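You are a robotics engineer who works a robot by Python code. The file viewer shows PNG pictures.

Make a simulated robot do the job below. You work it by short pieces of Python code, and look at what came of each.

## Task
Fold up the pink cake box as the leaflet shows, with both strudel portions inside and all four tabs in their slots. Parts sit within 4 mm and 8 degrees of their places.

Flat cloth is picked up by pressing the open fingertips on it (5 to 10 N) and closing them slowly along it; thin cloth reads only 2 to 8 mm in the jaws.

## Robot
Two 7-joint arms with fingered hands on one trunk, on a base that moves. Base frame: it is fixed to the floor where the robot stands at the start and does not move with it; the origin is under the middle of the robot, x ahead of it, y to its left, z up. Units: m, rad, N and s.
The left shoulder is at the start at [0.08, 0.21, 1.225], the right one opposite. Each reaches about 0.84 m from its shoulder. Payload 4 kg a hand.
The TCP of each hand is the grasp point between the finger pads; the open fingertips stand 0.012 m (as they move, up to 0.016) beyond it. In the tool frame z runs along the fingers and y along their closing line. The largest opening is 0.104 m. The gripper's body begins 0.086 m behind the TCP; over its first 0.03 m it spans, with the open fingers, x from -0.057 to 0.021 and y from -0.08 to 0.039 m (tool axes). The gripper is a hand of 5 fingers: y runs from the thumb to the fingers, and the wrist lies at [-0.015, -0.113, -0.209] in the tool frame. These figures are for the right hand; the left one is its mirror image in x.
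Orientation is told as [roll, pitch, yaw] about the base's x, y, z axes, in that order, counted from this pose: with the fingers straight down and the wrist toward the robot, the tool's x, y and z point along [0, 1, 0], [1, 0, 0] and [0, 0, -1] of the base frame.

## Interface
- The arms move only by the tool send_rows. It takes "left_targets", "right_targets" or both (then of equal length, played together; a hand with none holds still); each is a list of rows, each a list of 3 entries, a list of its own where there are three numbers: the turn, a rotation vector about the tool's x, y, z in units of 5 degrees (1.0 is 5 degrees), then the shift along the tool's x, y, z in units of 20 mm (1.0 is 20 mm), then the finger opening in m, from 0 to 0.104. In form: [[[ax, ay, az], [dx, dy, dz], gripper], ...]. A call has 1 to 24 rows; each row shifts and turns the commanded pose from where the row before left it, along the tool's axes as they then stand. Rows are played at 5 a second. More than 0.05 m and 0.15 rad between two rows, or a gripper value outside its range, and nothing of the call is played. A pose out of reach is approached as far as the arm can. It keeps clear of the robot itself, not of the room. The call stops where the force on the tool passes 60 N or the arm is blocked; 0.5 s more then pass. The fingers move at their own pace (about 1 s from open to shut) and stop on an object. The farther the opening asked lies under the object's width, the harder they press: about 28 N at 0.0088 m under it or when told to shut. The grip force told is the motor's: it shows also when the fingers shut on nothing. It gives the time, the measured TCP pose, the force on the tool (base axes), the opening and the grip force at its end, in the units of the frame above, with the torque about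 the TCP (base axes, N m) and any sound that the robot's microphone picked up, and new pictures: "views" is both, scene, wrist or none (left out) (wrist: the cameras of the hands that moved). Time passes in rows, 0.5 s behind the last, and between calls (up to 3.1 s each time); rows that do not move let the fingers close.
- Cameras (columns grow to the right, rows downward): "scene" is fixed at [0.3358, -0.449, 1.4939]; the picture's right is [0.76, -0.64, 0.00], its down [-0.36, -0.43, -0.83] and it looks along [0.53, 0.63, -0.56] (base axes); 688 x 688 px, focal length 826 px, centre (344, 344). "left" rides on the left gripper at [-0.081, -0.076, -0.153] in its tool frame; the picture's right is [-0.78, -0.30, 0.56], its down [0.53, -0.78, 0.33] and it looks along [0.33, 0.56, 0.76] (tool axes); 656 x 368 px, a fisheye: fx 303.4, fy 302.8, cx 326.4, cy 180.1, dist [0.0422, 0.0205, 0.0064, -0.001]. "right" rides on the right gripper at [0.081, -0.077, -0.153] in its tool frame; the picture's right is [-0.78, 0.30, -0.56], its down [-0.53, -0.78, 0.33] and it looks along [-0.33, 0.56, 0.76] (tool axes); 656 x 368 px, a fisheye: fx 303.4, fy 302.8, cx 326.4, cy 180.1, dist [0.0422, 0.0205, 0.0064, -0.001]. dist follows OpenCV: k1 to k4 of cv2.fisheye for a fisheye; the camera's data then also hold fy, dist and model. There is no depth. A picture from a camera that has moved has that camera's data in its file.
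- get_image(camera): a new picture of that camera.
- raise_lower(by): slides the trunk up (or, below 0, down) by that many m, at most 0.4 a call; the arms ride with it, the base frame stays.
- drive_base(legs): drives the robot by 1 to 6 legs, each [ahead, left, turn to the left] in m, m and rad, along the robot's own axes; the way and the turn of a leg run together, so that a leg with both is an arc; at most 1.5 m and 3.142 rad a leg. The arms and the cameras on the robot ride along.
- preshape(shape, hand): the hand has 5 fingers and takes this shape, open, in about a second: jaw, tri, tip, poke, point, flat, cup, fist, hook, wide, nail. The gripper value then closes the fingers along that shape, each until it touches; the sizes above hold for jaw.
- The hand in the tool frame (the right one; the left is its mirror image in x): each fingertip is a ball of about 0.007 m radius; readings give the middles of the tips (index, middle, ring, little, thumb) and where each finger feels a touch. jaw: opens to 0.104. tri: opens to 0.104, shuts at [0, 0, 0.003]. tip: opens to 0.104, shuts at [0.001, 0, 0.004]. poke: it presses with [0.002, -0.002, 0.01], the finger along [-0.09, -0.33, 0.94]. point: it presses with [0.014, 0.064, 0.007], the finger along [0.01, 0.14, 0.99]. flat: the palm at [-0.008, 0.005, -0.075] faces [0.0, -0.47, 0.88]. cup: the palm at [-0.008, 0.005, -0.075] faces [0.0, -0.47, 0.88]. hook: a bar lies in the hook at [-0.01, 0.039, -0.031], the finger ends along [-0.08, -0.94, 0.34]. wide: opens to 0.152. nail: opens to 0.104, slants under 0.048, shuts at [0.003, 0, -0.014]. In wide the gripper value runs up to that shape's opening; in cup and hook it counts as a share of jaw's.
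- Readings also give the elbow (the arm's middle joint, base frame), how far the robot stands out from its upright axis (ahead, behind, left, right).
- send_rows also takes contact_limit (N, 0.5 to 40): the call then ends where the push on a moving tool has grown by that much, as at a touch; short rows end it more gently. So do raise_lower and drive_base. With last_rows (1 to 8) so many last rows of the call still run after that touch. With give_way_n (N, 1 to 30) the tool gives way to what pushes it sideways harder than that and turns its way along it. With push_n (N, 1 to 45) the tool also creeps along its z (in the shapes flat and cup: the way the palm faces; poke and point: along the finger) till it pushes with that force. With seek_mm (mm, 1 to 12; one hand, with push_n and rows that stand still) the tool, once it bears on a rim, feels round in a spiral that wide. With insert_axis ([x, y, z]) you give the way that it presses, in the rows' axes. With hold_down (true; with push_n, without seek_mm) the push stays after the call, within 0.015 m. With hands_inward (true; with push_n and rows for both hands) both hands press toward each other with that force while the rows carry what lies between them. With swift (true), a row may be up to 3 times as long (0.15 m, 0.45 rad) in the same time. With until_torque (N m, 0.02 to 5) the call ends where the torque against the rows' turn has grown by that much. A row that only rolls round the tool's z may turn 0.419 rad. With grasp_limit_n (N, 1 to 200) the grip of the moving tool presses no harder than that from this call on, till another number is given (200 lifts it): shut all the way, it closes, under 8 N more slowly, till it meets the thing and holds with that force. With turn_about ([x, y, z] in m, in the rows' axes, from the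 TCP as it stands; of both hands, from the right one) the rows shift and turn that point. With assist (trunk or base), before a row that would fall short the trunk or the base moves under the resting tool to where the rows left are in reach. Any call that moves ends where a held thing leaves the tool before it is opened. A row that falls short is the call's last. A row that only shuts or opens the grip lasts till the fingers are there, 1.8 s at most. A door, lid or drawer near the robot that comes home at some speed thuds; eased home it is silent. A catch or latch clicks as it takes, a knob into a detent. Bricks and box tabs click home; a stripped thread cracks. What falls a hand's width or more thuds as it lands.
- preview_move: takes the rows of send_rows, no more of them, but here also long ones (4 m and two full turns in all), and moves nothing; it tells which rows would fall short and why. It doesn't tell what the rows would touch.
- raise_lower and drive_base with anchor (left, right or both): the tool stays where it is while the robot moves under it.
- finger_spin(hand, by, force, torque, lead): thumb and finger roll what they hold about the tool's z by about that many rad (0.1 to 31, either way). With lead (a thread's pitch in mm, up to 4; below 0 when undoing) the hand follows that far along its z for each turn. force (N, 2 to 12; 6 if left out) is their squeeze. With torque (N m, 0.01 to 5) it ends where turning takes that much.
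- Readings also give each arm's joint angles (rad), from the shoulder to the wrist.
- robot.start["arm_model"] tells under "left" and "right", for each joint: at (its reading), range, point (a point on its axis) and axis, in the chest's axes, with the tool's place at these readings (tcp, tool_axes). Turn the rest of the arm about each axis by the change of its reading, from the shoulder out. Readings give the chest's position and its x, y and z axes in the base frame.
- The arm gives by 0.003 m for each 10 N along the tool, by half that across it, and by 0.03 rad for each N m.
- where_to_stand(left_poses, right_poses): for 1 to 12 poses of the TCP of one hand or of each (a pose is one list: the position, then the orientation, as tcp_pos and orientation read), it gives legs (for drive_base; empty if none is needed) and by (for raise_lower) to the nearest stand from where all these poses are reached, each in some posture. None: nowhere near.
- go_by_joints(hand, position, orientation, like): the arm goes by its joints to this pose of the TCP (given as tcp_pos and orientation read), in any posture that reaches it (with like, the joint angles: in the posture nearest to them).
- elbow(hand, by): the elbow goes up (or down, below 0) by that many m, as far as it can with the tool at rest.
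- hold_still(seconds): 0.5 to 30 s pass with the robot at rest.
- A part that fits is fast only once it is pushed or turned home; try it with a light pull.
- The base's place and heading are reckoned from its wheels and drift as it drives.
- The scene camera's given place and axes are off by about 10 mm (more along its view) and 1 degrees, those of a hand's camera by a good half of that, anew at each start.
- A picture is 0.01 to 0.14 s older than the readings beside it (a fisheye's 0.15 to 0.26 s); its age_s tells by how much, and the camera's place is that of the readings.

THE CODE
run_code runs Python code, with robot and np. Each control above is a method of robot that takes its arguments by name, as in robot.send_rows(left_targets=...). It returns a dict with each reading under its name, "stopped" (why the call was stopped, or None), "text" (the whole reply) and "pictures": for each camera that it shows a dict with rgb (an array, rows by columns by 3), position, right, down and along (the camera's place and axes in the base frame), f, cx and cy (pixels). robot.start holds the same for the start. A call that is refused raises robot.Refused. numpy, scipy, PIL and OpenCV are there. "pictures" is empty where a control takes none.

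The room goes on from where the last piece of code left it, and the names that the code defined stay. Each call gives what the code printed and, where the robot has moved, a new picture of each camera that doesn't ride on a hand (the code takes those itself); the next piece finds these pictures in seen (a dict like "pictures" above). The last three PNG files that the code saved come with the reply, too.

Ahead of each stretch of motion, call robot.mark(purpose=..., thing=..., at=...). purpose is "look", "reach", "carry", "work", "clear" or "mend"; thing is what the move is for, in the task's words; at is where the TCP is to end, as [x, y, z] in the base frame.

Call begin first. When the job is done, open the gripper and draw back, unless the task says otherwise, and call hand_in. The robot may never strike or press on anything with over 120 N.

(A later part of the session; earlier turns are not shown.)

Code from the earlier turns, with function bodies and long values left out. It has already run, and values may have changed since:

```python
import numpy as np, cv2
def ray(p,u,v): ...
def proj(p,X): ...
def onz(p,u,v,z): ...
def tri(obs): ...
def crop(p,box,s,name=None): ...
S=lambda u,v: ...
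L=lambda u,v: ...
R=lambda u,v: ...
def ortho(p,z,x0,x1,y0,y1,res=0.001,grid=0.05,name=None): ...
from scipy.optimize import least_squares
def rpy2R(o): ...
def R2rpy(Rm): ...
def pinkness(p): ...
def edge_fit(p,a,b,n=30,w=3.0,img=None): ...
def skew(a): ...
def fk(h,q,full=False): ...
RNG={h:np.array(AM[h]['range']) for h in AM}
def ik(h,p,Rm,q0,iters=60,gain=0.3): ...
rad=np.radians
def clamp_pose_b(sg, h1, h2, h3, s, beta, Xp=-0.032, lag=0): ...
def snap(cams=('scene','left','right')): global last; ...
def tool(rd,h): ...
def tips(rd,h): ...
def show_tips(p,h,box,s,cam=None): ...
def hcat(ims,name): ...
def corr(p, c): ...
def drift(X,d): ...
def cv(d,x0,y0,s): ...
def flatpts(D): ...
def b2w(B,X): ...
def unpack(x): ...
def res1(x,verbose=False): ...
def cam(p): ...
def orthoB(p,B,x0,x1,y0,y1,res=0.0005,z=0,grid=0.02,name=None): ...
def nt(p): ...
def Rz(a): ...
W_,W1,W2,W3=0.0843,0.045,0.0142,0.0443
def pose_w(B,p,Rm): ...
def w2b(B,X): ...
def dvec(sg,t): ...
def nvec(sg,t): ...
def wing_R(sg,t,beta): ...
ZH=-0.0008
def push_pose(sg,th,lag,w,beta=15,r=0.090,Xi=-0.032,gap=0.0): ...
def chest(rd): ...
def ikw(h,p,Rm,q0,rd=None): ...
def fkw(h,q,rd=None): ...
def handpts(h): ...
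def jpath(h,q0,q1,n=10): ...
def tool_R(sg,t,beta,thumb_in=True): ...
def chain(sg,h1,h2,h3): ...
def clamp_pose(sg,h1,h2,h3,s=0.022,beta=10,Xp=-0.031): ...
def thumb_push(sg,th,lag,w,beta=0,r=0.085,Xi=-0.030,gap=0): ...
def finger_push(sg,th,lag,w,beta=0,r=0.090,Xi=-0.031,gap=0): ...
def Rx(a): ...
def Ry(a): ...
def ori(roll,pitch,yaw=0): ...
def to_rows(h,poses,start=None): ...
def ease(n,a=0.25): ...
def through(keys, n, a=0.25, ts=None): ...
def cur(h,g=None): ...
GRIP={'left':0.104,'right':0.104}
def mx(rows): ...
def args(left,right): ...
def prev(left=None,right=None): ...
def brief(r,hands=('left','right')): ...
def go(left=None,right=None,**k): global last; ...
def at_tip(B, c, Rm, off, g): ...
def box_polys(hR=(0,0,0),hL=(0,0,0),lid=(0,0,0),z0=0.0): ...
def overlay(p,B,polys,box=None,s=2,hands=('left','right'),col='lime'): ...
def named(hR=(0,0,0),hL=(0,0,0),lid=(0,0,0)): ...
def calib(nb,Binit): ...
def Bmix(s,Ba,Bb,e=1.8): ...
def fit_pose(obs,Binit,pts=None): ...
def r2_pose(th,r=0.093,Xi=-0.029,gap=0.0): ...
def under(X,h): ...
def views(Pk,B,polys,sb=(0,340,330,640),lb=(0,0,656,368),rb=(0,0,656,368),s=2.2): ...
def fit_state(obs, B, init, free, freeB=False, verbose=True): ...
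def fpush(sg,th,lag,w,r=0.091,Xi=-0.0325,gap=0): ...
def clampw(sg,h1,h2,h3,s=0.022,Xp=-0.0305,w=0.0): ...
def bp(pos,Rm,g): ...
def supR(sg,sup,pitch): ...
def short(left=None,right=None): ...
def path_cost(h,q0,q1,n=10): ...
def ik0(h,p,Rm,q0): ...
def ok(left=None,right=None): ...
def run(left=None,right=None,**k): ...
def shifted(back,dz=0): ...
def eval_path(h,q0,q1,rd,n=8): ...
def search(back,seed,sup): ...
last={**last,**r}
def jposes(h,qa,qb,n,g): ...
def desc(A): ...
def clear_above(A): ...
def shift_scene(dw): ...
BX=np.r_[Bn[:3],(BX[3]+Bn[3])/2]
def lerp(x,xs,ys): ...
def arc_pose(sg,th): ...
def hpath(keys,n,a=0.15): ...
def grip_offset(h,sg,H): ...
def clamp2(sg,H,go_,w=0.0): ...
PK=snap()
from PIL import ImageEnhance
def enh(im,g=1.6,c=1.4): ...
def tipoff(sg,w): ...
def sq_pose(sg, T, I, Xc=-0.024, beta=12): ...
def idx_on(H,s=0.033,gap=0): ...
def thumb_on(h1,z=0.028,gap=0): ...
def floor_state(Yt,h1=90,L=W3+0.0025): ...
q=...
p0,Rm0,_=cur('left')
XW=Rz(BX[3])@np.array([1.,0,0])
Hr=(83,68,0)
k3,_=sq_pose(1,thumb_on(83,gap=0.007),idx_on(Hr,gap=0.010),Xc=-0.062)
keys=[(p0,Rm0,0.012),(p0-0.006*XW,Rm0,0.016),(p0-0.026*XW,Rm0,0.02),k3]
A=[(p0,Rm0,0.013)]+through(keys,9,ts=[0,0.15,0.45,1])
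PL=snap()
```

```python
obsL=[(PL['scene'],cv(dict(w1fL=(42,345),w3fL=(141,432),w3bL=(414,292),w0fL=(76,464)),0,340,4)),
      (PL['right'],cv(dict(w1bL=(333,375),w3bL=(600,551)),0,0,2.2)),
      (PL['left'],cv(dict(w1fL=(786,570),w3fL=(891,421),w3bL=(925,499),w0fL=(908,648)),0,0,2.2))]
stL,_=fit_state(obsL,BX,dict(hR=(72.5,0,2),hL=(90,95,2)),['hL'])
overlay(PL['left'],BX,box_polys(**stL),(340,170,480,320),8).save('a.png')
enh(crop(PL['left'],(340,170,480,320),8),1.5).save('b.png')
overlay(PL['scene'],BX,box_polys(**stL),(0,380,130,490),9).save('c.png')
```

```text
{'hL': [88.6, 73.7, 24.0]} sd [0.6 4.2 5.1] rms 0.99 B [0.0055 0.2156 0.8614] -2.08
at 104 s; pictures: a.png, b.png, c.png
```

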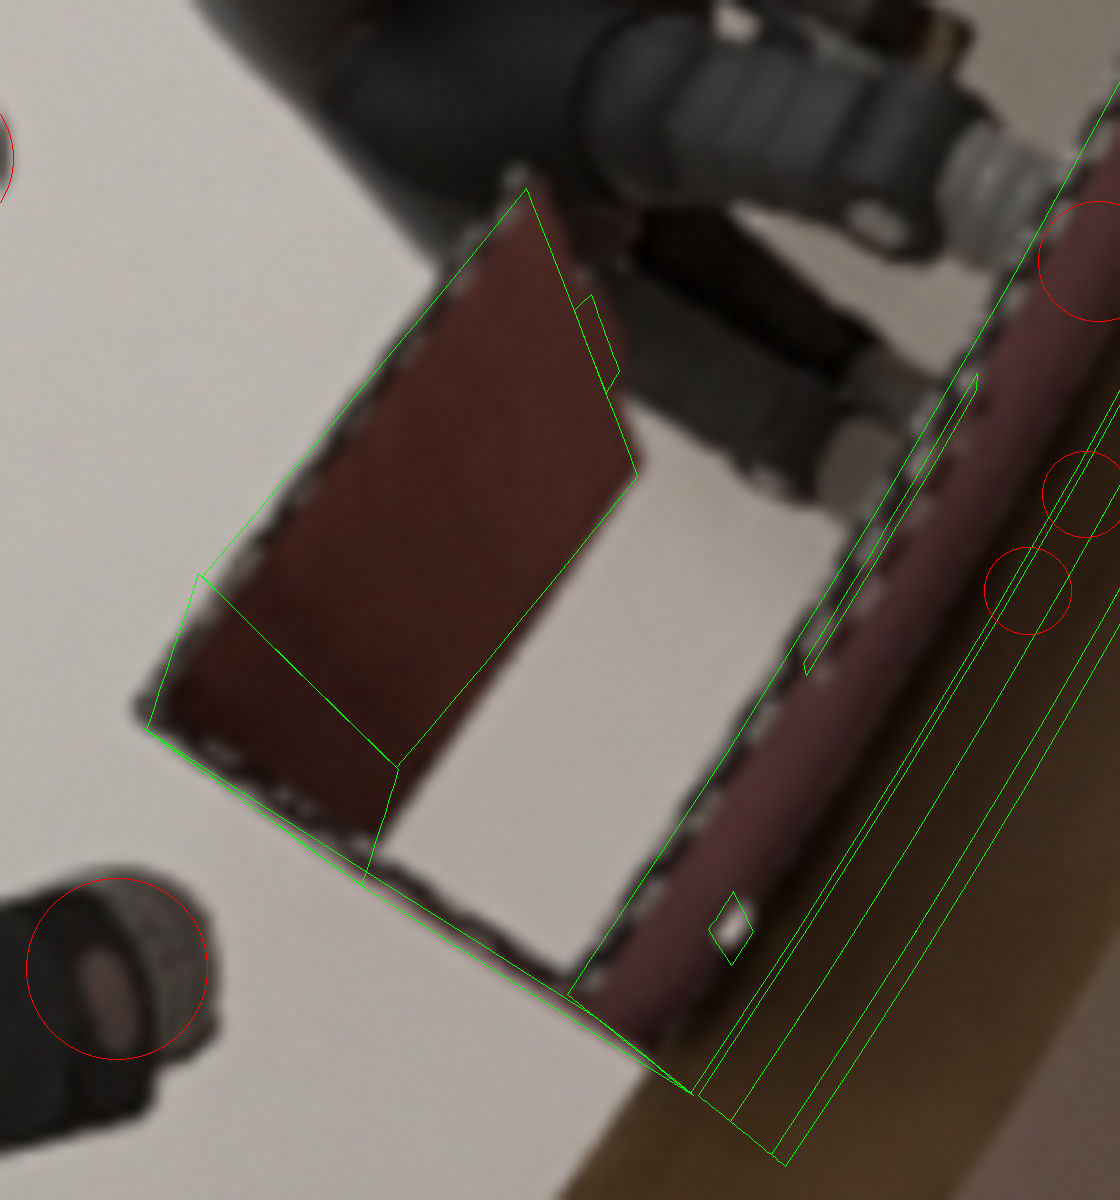

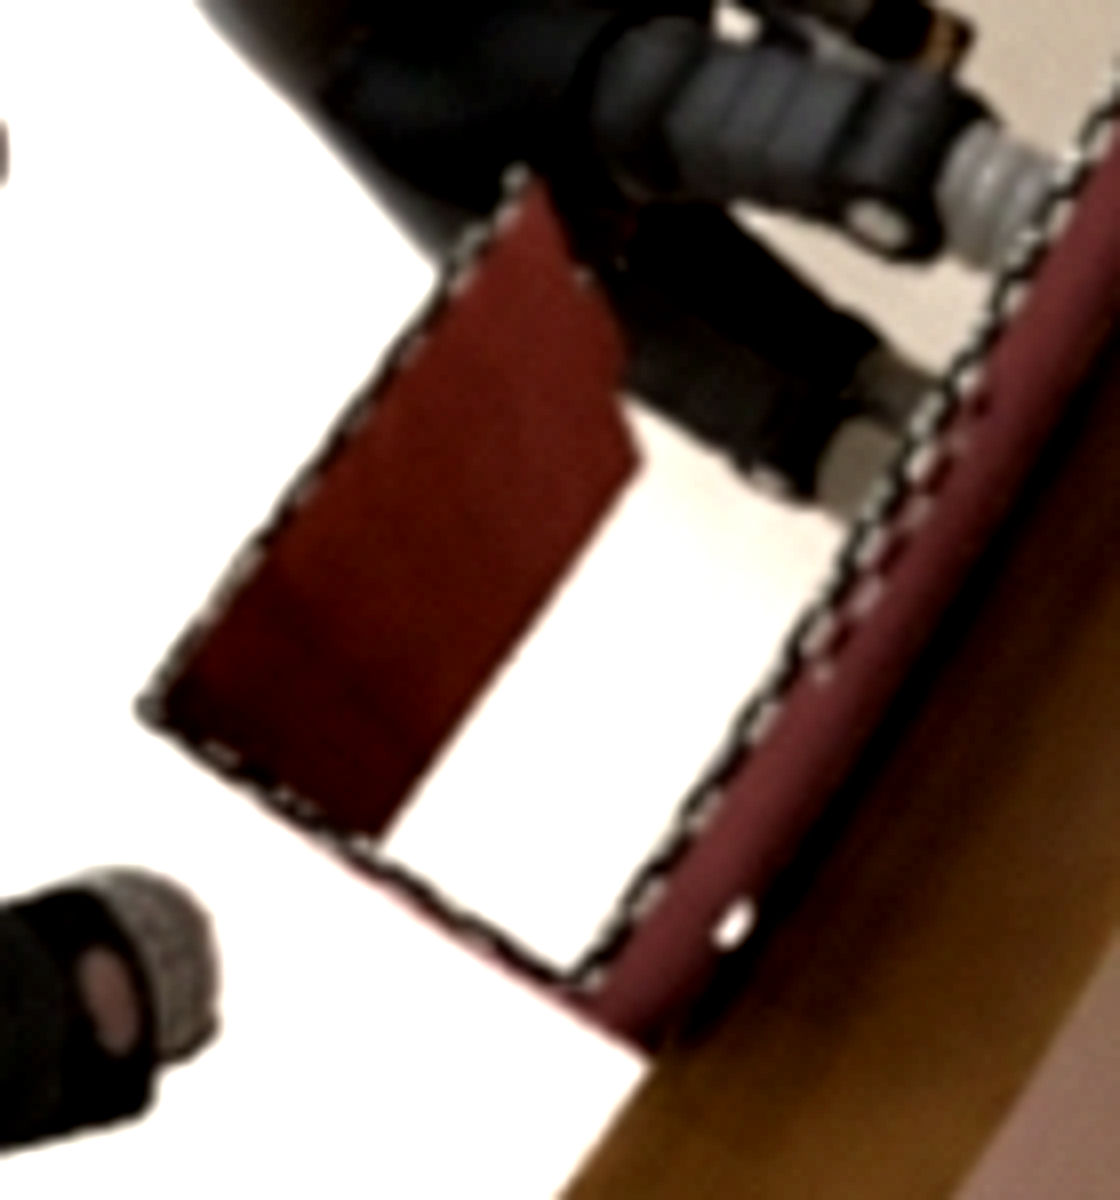

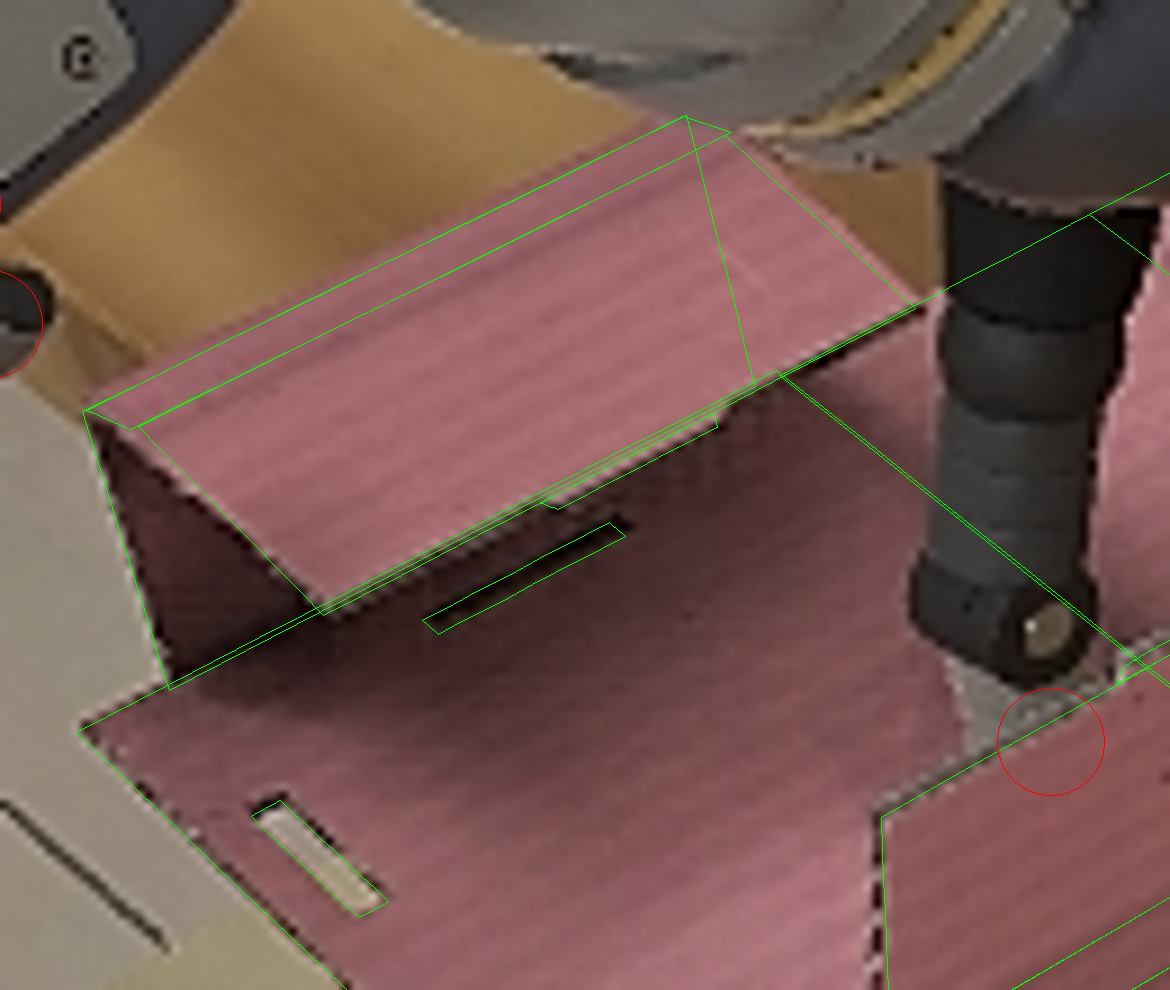

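```python
W1=0.046
stL,_=fit_state(obsL,BX,dict(hR=(72.5,0,2),hL=(90,95,2)),['hL'])
def sq_H(sg,H,gi=0,gt=0.0007,Xc=-0.024,s=0.033,zt=0.029): return sq_pose(sg,thumb_on(H[0],z=zt,gap=gt),idx_on(H,s=s,gap=gi),Xc=Xc)[0]
def quant(A,g0,step=0.0031):
    out=[];g=g0
    for j,(p,Rm,w) in enumerate(A):
        if abs(w-g)>=step: g=w
        out.append((p,Rm,g))
    return out
H0=(89,93,1)
keys=[cur('left'),sq_H(1,H0,0.011,0.006,-0.040),sq_H(1,H0,0.002,0.002,-0.025),sq_H(1,(89,99,14)),sq_H(1,(90,106,26)),sq_H(1,(90,108,38)),sq_H(1,floor_state(0.050))]
A=quant(through(keys,20,a=0.15),GRIP['left'])
def showtips(A,sg):
    for p,Rm,g in A:
        i,m,t=tipoff(sg,g); print((w2b(BX,[p+Rm@i,p+Rm@m,p+Rm@t])*1000).round(0).tolist(),round(g,4))
showtips(A,1); print(short(left=A)); print(floor_state(0.05))
```

```text
{'hL': [89.0, 72.8, 25.6]} sd [0.5 4.  4.7] rms 0.96 B [0.0055 0.2156 0.8614] -2.08
[[-59.0, 55.0, 82.0], [-56.0, 69.0, 93.0], [-59.0, 102.0, 29.0]] 0.0572
[[-59.0, 53.0, 81.0], [-55.0, 66.0, 92.0], [-59.0, 101.0, 29.0]] 0.0572
[[-58.0, 49.0, 78.0], [-54.0, 62.0, 90.0], [-57.0, 100.0, 30.0]] 0.0572
[[-55.0, 45.0, 75.0], [-51.0, 58.0, 88.0], [-55.0, 100.0, 30.0]] 0.0572
[[-51.0, 42.0, 72.0], [-48.0, 54.0, 85.0], [-52.0, 99.0, 30.0]] 0.0572
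[[-47.0, 40.0, 68.0], [-43.0, 50.0, 82.0], [-47.0, 99.0, 29.0]] 0.0572
[[-42.0, 37.0, 64.0], [-38.0, 47.0, 78.0], [-42.0, 99.0, 29.0]] 0.0572
[[-31.0, 37.0, 57.0], [-28.0, 46.0, 72.0], [-32.0, 97.0, 29.0]] 0.0518
[[-25.0, 37.0, 51.0], [-21.0, 45.0, 66.0], [-25.0, 95.0, 29.0]] 0.0472
[[-24.0, 36.0, 47.0], [-21.0, 43.0, 63.0], [-24.0, 95.0, 28.0]] 0.0472
[[-24.0, 37.0, 43.0], [-20.0, 43.0, 59.0], [-24.0, 94.0, 29.0]] 0.0441
[[-24.0, 37.0, 39.0], [-20.0, 42.0, 56.0], [-24.0, 94.0, 29.0]] 0.0441
[[-24.0, 37.0, 35.0], [-20.0, 41.0, 52.0], [-24.0, 95.0, 29.0]] 0.0441
[[-24.0, 39.0, 31.0], [-20.0, 42.0, 48.0], [-24.0, 93.0, 29.0]] 0.0399
[[-24.0, 39.0, 28.0], [-20.0, 41.0, 45.0], [-24.0, 94.0, 29.0]] 0.0399
[[-24.0, 40.0, 25.0], [-20.0, 41.0, 42.0], [-24.0, 94.0, 29.0]] 0.0399
[[-24.0, 43.0, 21.0], [-20.0, 43.0, 39.0], [-24.0, 93.0, 29.0]] 0.0355
[[-24.0, 45.0, 18.0], [-20.0, 43.0, 36.0], [-24.0, 94.0, 29.0]] 0.0355
[[-24.0, 48.0, 17.0], [-20.0, 46.0, 34.0], [-24.0, 93.0, 29.0]] 0.0319
[[-24.0, 48.0, 16.0], [-20.0, 46.0, 33.0], [-24.0, 93.0, 29.0]] 0.0319
(['every row is in reach'], {'left_targets': (np.float64(0.011), np.float64(0.062))})
(90, np.float64(102.61343249637697), np.float64(51.48604369469004))
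at 107 s; pictures: scene
```

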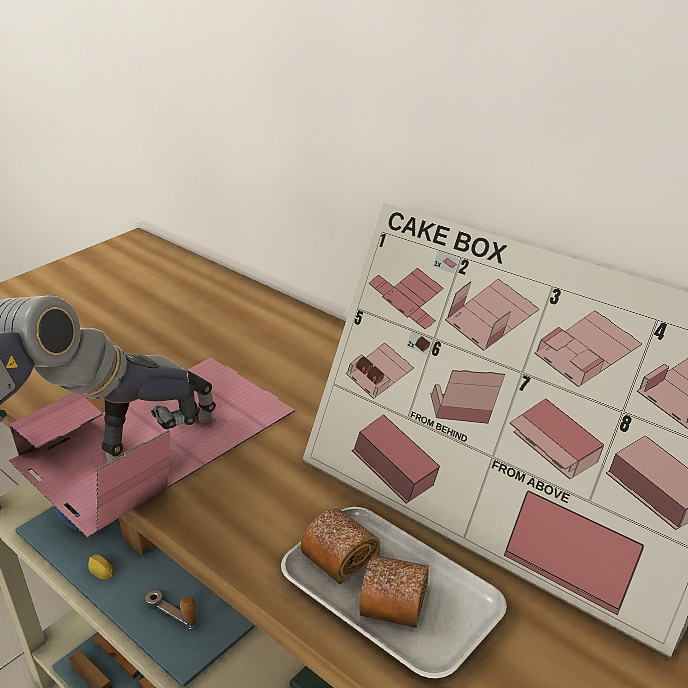

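```python
robot.mark(purpose='work',thing='left inner wall of the cake box',at=A[-1][0].tolist())
r=run(left=A,grasp_limit_n=20)
print((w2b(BX,tips(last,'left'))*1000).round(1))
PM=snap(); st=dict(hR=(72.5,0,2),hL=floor_state(0.05))
overlay(PM['left'],BX,box_polys(**st),(260,120,480,330),5).save('a.png')
overlay(PM['right'],BX,box_polys(**st),(0,120,330,368),4).save('b.png')
overlay(PM['scene'],BX,box_polys(**st),(0,380,130,490),9).save('c.png')
```

```text
left miss mm [-1.4 -1.5  4.2] deg [-0.4 -0.5 -0. ]
t 111.2 stopped: None
  left nt [-0.0197  0.2852  0.8927] F [0.5, -2.4, 6.8] T [-0.19, -0.03, 0.02] w 0.032 grip 0.1 q [0.995, 0.744, -1.785, 1.487, 0.403, -0.012, -1.185]
  right nt [0.0884 0.1959 0.8718] F [-0.4, 0.6, 8.6] T [-0.02, 0.55, -0.01] w 0.0925 grip 0.1 q [-0.412, 0.995, 0.14, 0.621, -0.387, -0.981, 0.445]
  > left_touch: [[-0.0117, 0.0225, 0.0052], -, -, -, -]
  > right_still pressing with: 9
  > right_touch: [-, -, -, -, [0.0039, -0.0638, 0.0079]]
  > left joints allow a turn about the tool's z of: [3.84, -4.712]
[[-24.9  45.6  21.3]
 [-22.6  46.   38.1]
 [-77.2  72.9  67.9]
 [-81.5  71.4  79.4]
 [-24.2  91.4  32.9]]
at 112 s; pictures: scene, a.png, b.png, c.png
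```

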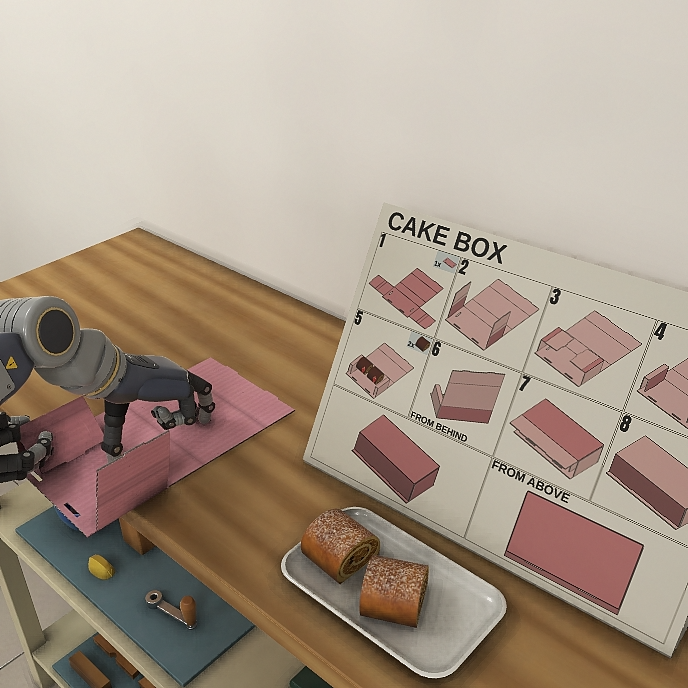

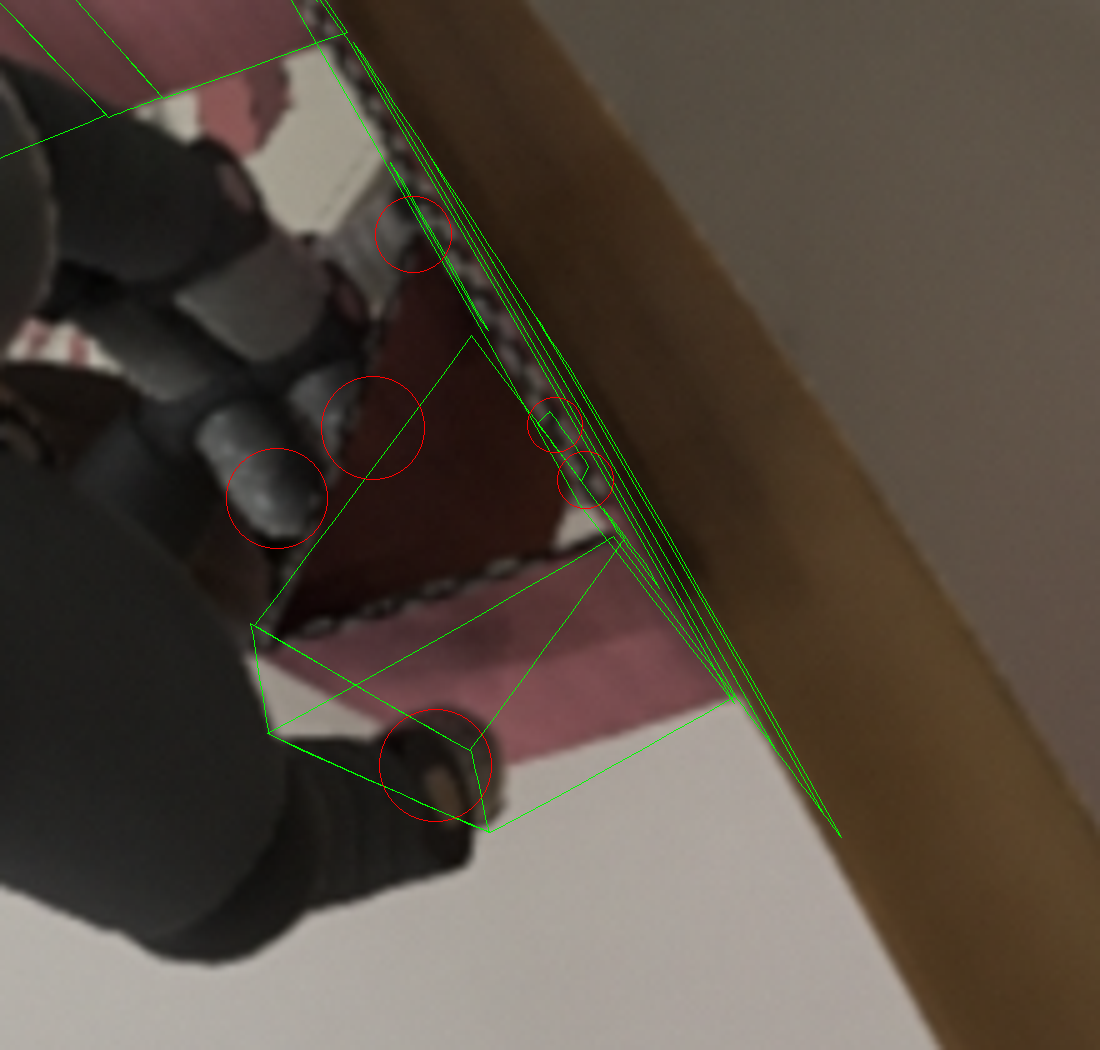

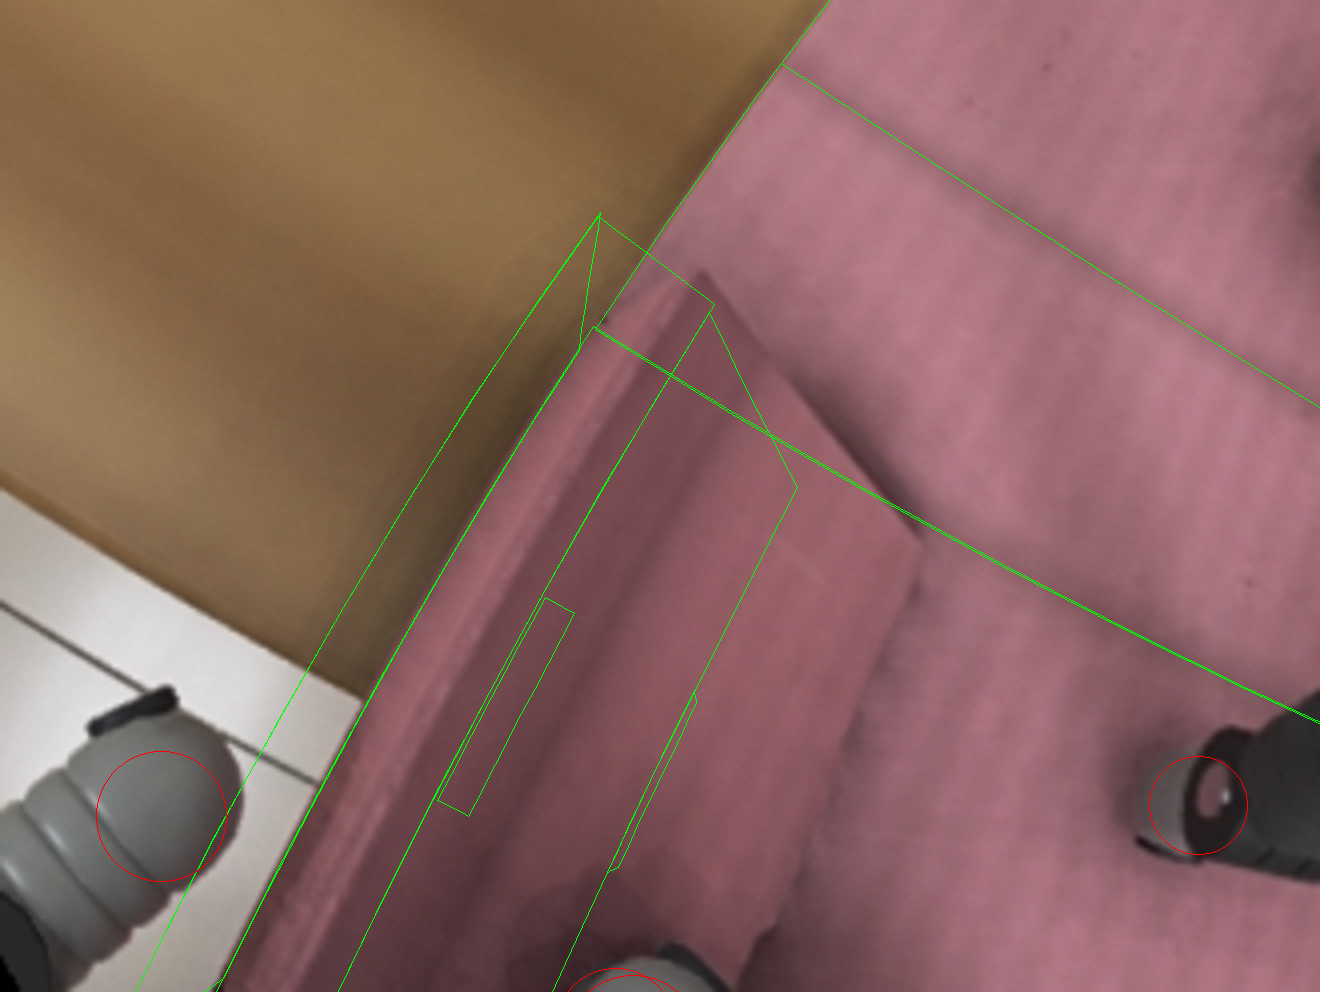

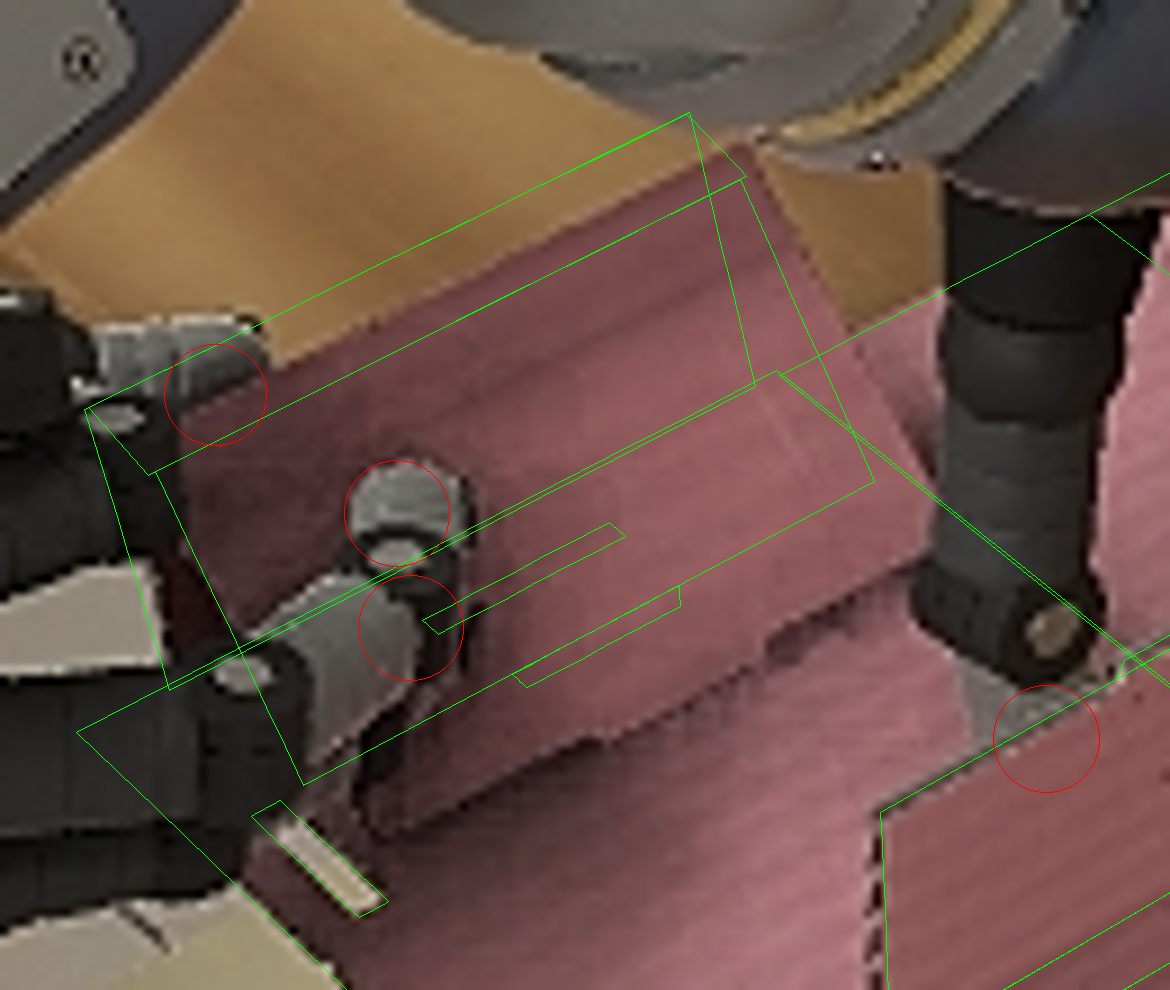

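```python
obsM=[(PM['scene'],cv(dict(w1bL=(742,143),w3fL=(386,843),tabL=(690,702)),0,380,9)),
      (PM['right'],cv(dict(w1bL=(702,270),w2bL=(768,355),w3bL=(921,542)),0,120,4)),
      (PM['left'],cv(dict(w1fL=(256,645),w0fL=(614,538)),260,120,5))]
stM,_=fit_state(obsM,BX,dict(hR=(72.5,0,2),hL=(105,120,0)),['hL'])
print([ (x[1:]*1000).round(1) for x in chain(1,*stM['hL'])[:4]])
enh(crop(PM['left'],(280,140,420,290),8),1.8).save('a.png')
overlay(PM['left'],BX,box_polys(**stM),(280,140,420,290),8).save('b.png')
overlay(PM['scene'],BX,box_polys(**stM),(0,380,130,490),9).save('c.png')
```

```text
{'hL': [103.4, 121.2, 2.4]} sd [0.5 2.2 2.6] rms 0.78 B [0.0055 0.2156 0.8614] -2.08
[array([84.3, -0.8]), array([73.7, 44. ]), array([63.5, 34. ]), array([33.3,  1.6])]
at 112 s; pictures: a.png, b.png, c.png
```

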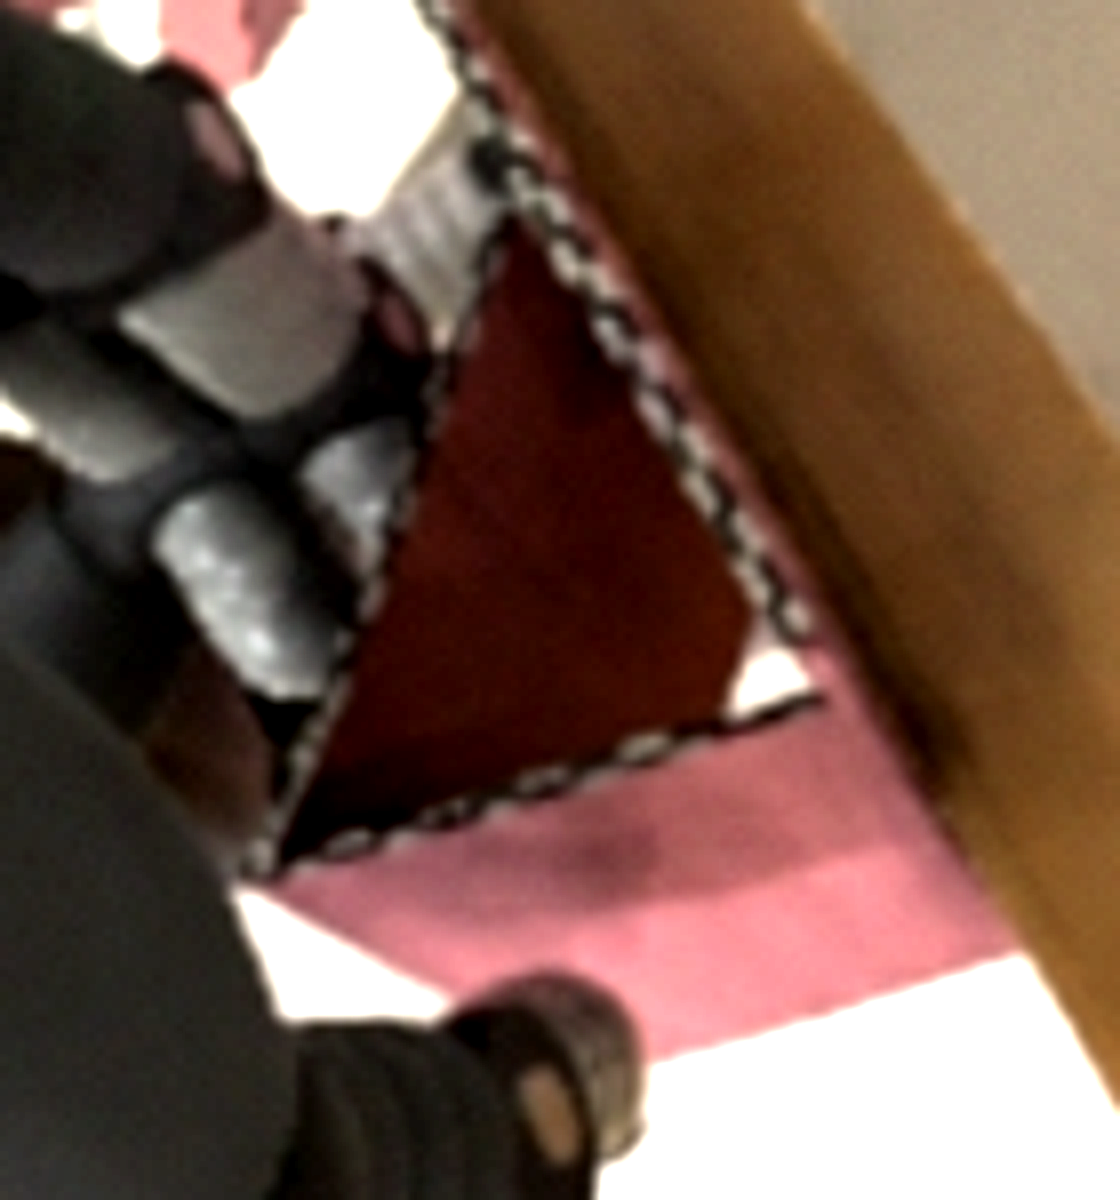

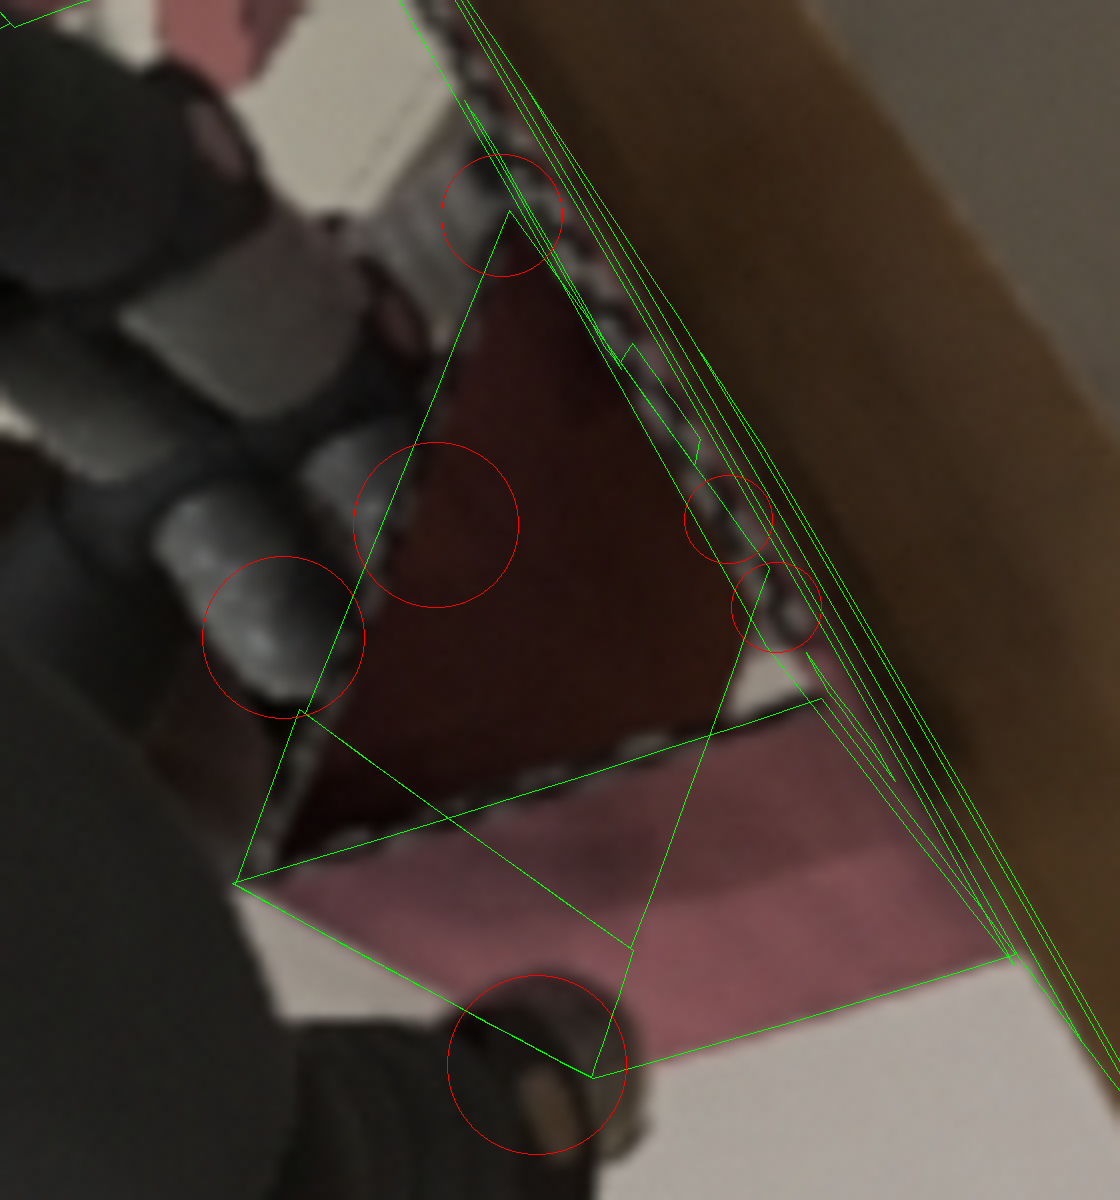

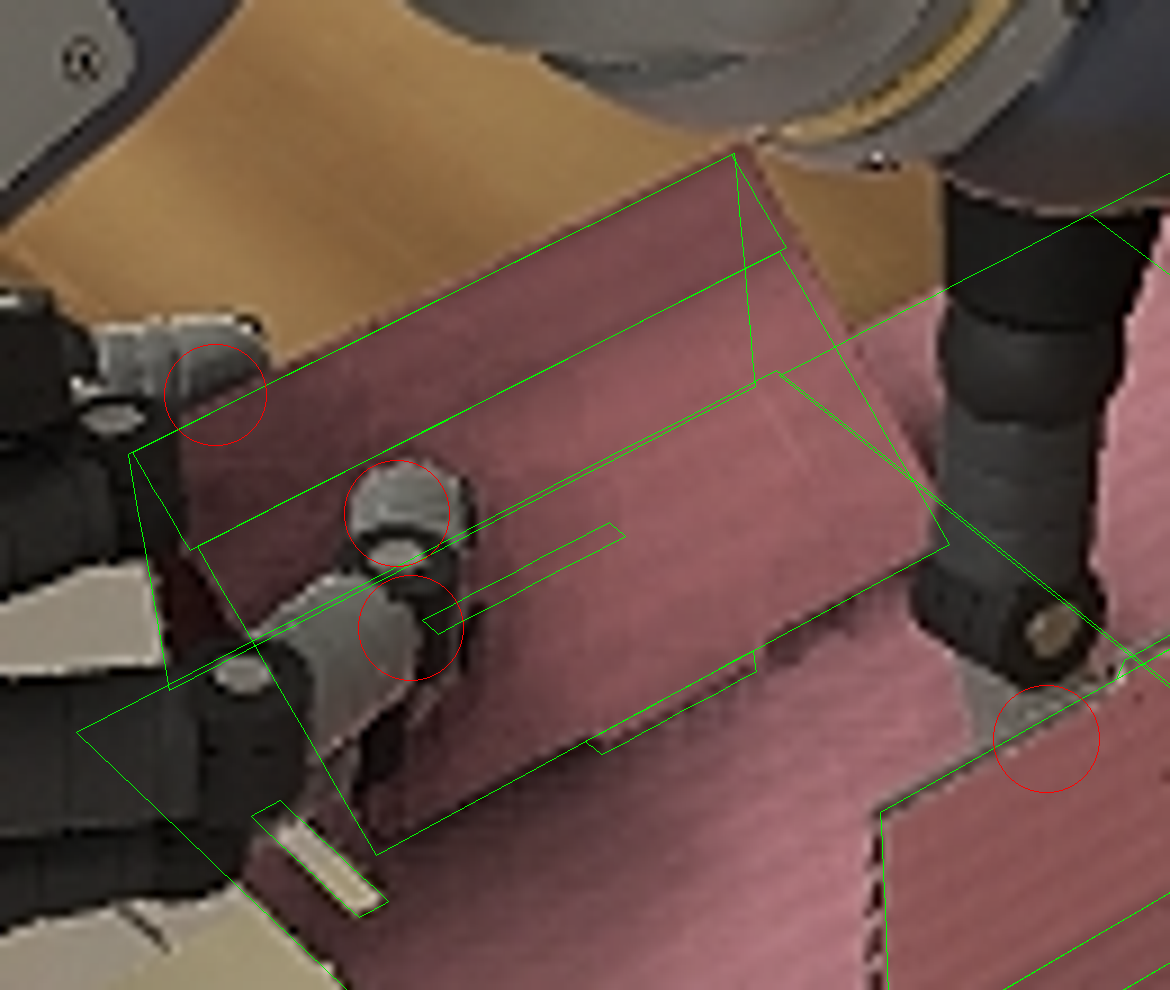

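```python
def TI(sg,T,I,X): return sq_pose(sg,np.array(T)/1000,np.array(I)/1000,Xc=X/1000)[0]
keys=[cur('left'),TI(1,(93,32),(40,31),-29),TI(1,(93,32),(37,45),-46),TI(1,(88,32),(36,54),-58),TI(1,(72,31.5),(35,57),-58)]
A=quant(through(keys,11,a=0.2),GRIP['left'])
A[-1]=(A[-1][0],A[-1][1],A[-1][2])
showtips(A,1); print(short(left=A))
robot.mark(purpose='mend',thing='left inner wall of the cake box',at=A[-1][0].tolist())
r=run(left=A)
print((w2b(BX,tips(last,'left'))*1000).round(1))
PN=snap(); st=dict(hR=(72.5,0,2),hL=(89,93,1))
overlay(PN['left'],BX,box_polys(**st),(260,120,480,330),5).save('a.png')
overlay(PN['right'],BX,box_polys(**st),(0,120,330,368),4).save('b.png')
overlay(PN['scene'],BX,box_polys(**st),(0,380,130,490),9).save('c.png')
```

```text
[[-26.0, 46.0, 22.0], [-22.0, 45.0, 39.0], [-26.0, 92.0, 33.0]] 0.0319
[[-26.0, 43.0, 25.0], [-23.0, 43.0, 42.0], [-27.0, 93.0, 33.0]] 0.0351
[[-28.0, 42.0, 29.0], [-25.0, 44.0, 47.0], [-28.0, 92.0, 32.0]] 0.0351
[[-32.0, 39.0, 35.0], [-28.0, 42.0, 52.0], [-32.0, 93.0, 32.0]] 0.0398
[[-40.0, 39.0, 40.0], [-36.0, 43.0, 57.0], [-40.0, 92.0, 32.0]] 0.0398
[[-48.0, 37.0, 46.0], [-44.0, 43.0, 62.0], [-48.0, 93.0, 32.0]] 0.0431
[[-56.0, 36.0, 52.0], [-52.0, 44.0, 67.0], [-56.0, 90.0, 32.0]] 0.0431
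[[-58.0, 35.0, 55.0], [-54.0, 44.0, 70.0], [-58.0, 87.0, 31.0]] 0.0431
[[-58.0, 36.0, 56.0], [-55.0, 47.0, 70.0], [-58.0, 80.0, 31.0]] 0.0357
[[-58.0, 35.0, 57.0], [-54.0, 47.0, 70.0], [-58.0, 75.0, 31.0]] 0.0318
[[-58.0, 34.0, 58.0], [-54.0, 46.0, 70.0], [-58.0, 73.0, 31.0]] 0.0318
(['every row is in reach'], {'left_targets': (np.float64(0.0086), np.float64(0.095))})
  left miss mm [-1.   0.9 -2.4] deg [0.4 0.8 0.3]
t 116.6 stopped: None
  left nt [-0.0534  0.2754  0.9069] F [0.3, -0.2, -0.1] T [-0.01, -0.01, -0.06] w 0.0304 grip 0.0 q [1.072, 0.606, -1.937, 1.281, 0.627, 0.75, -0.801]
  right nt [0.0884 0.1965 0.8716] F [-2.1, -0.3, 8.4] T [0.0, 0.51, 0.04] w 0.0926 grip 0.0 q [-0.412, 0.993, 0.14, 0.623, -0.387, -0.981, 0.445]
  > right_still pressing with: 9
  > right_touch: [-, [-0.0133, 0.0618, 0.0119], -, -, [0.0046, -0.0642, 0.0085]]
  > left joints allow a turn about the tool's z of: [4.712, -3.665]
[[ -58.3   35.    55.7]
 [ -54.8   47.4   67.4]
 [-110.    87.8   66.4]
 [-114.3   96.6   74.8]
 [ -57.8   73.3   28.8]]
at 117 s; pictures: scene, a.png, b.png, c.png
```

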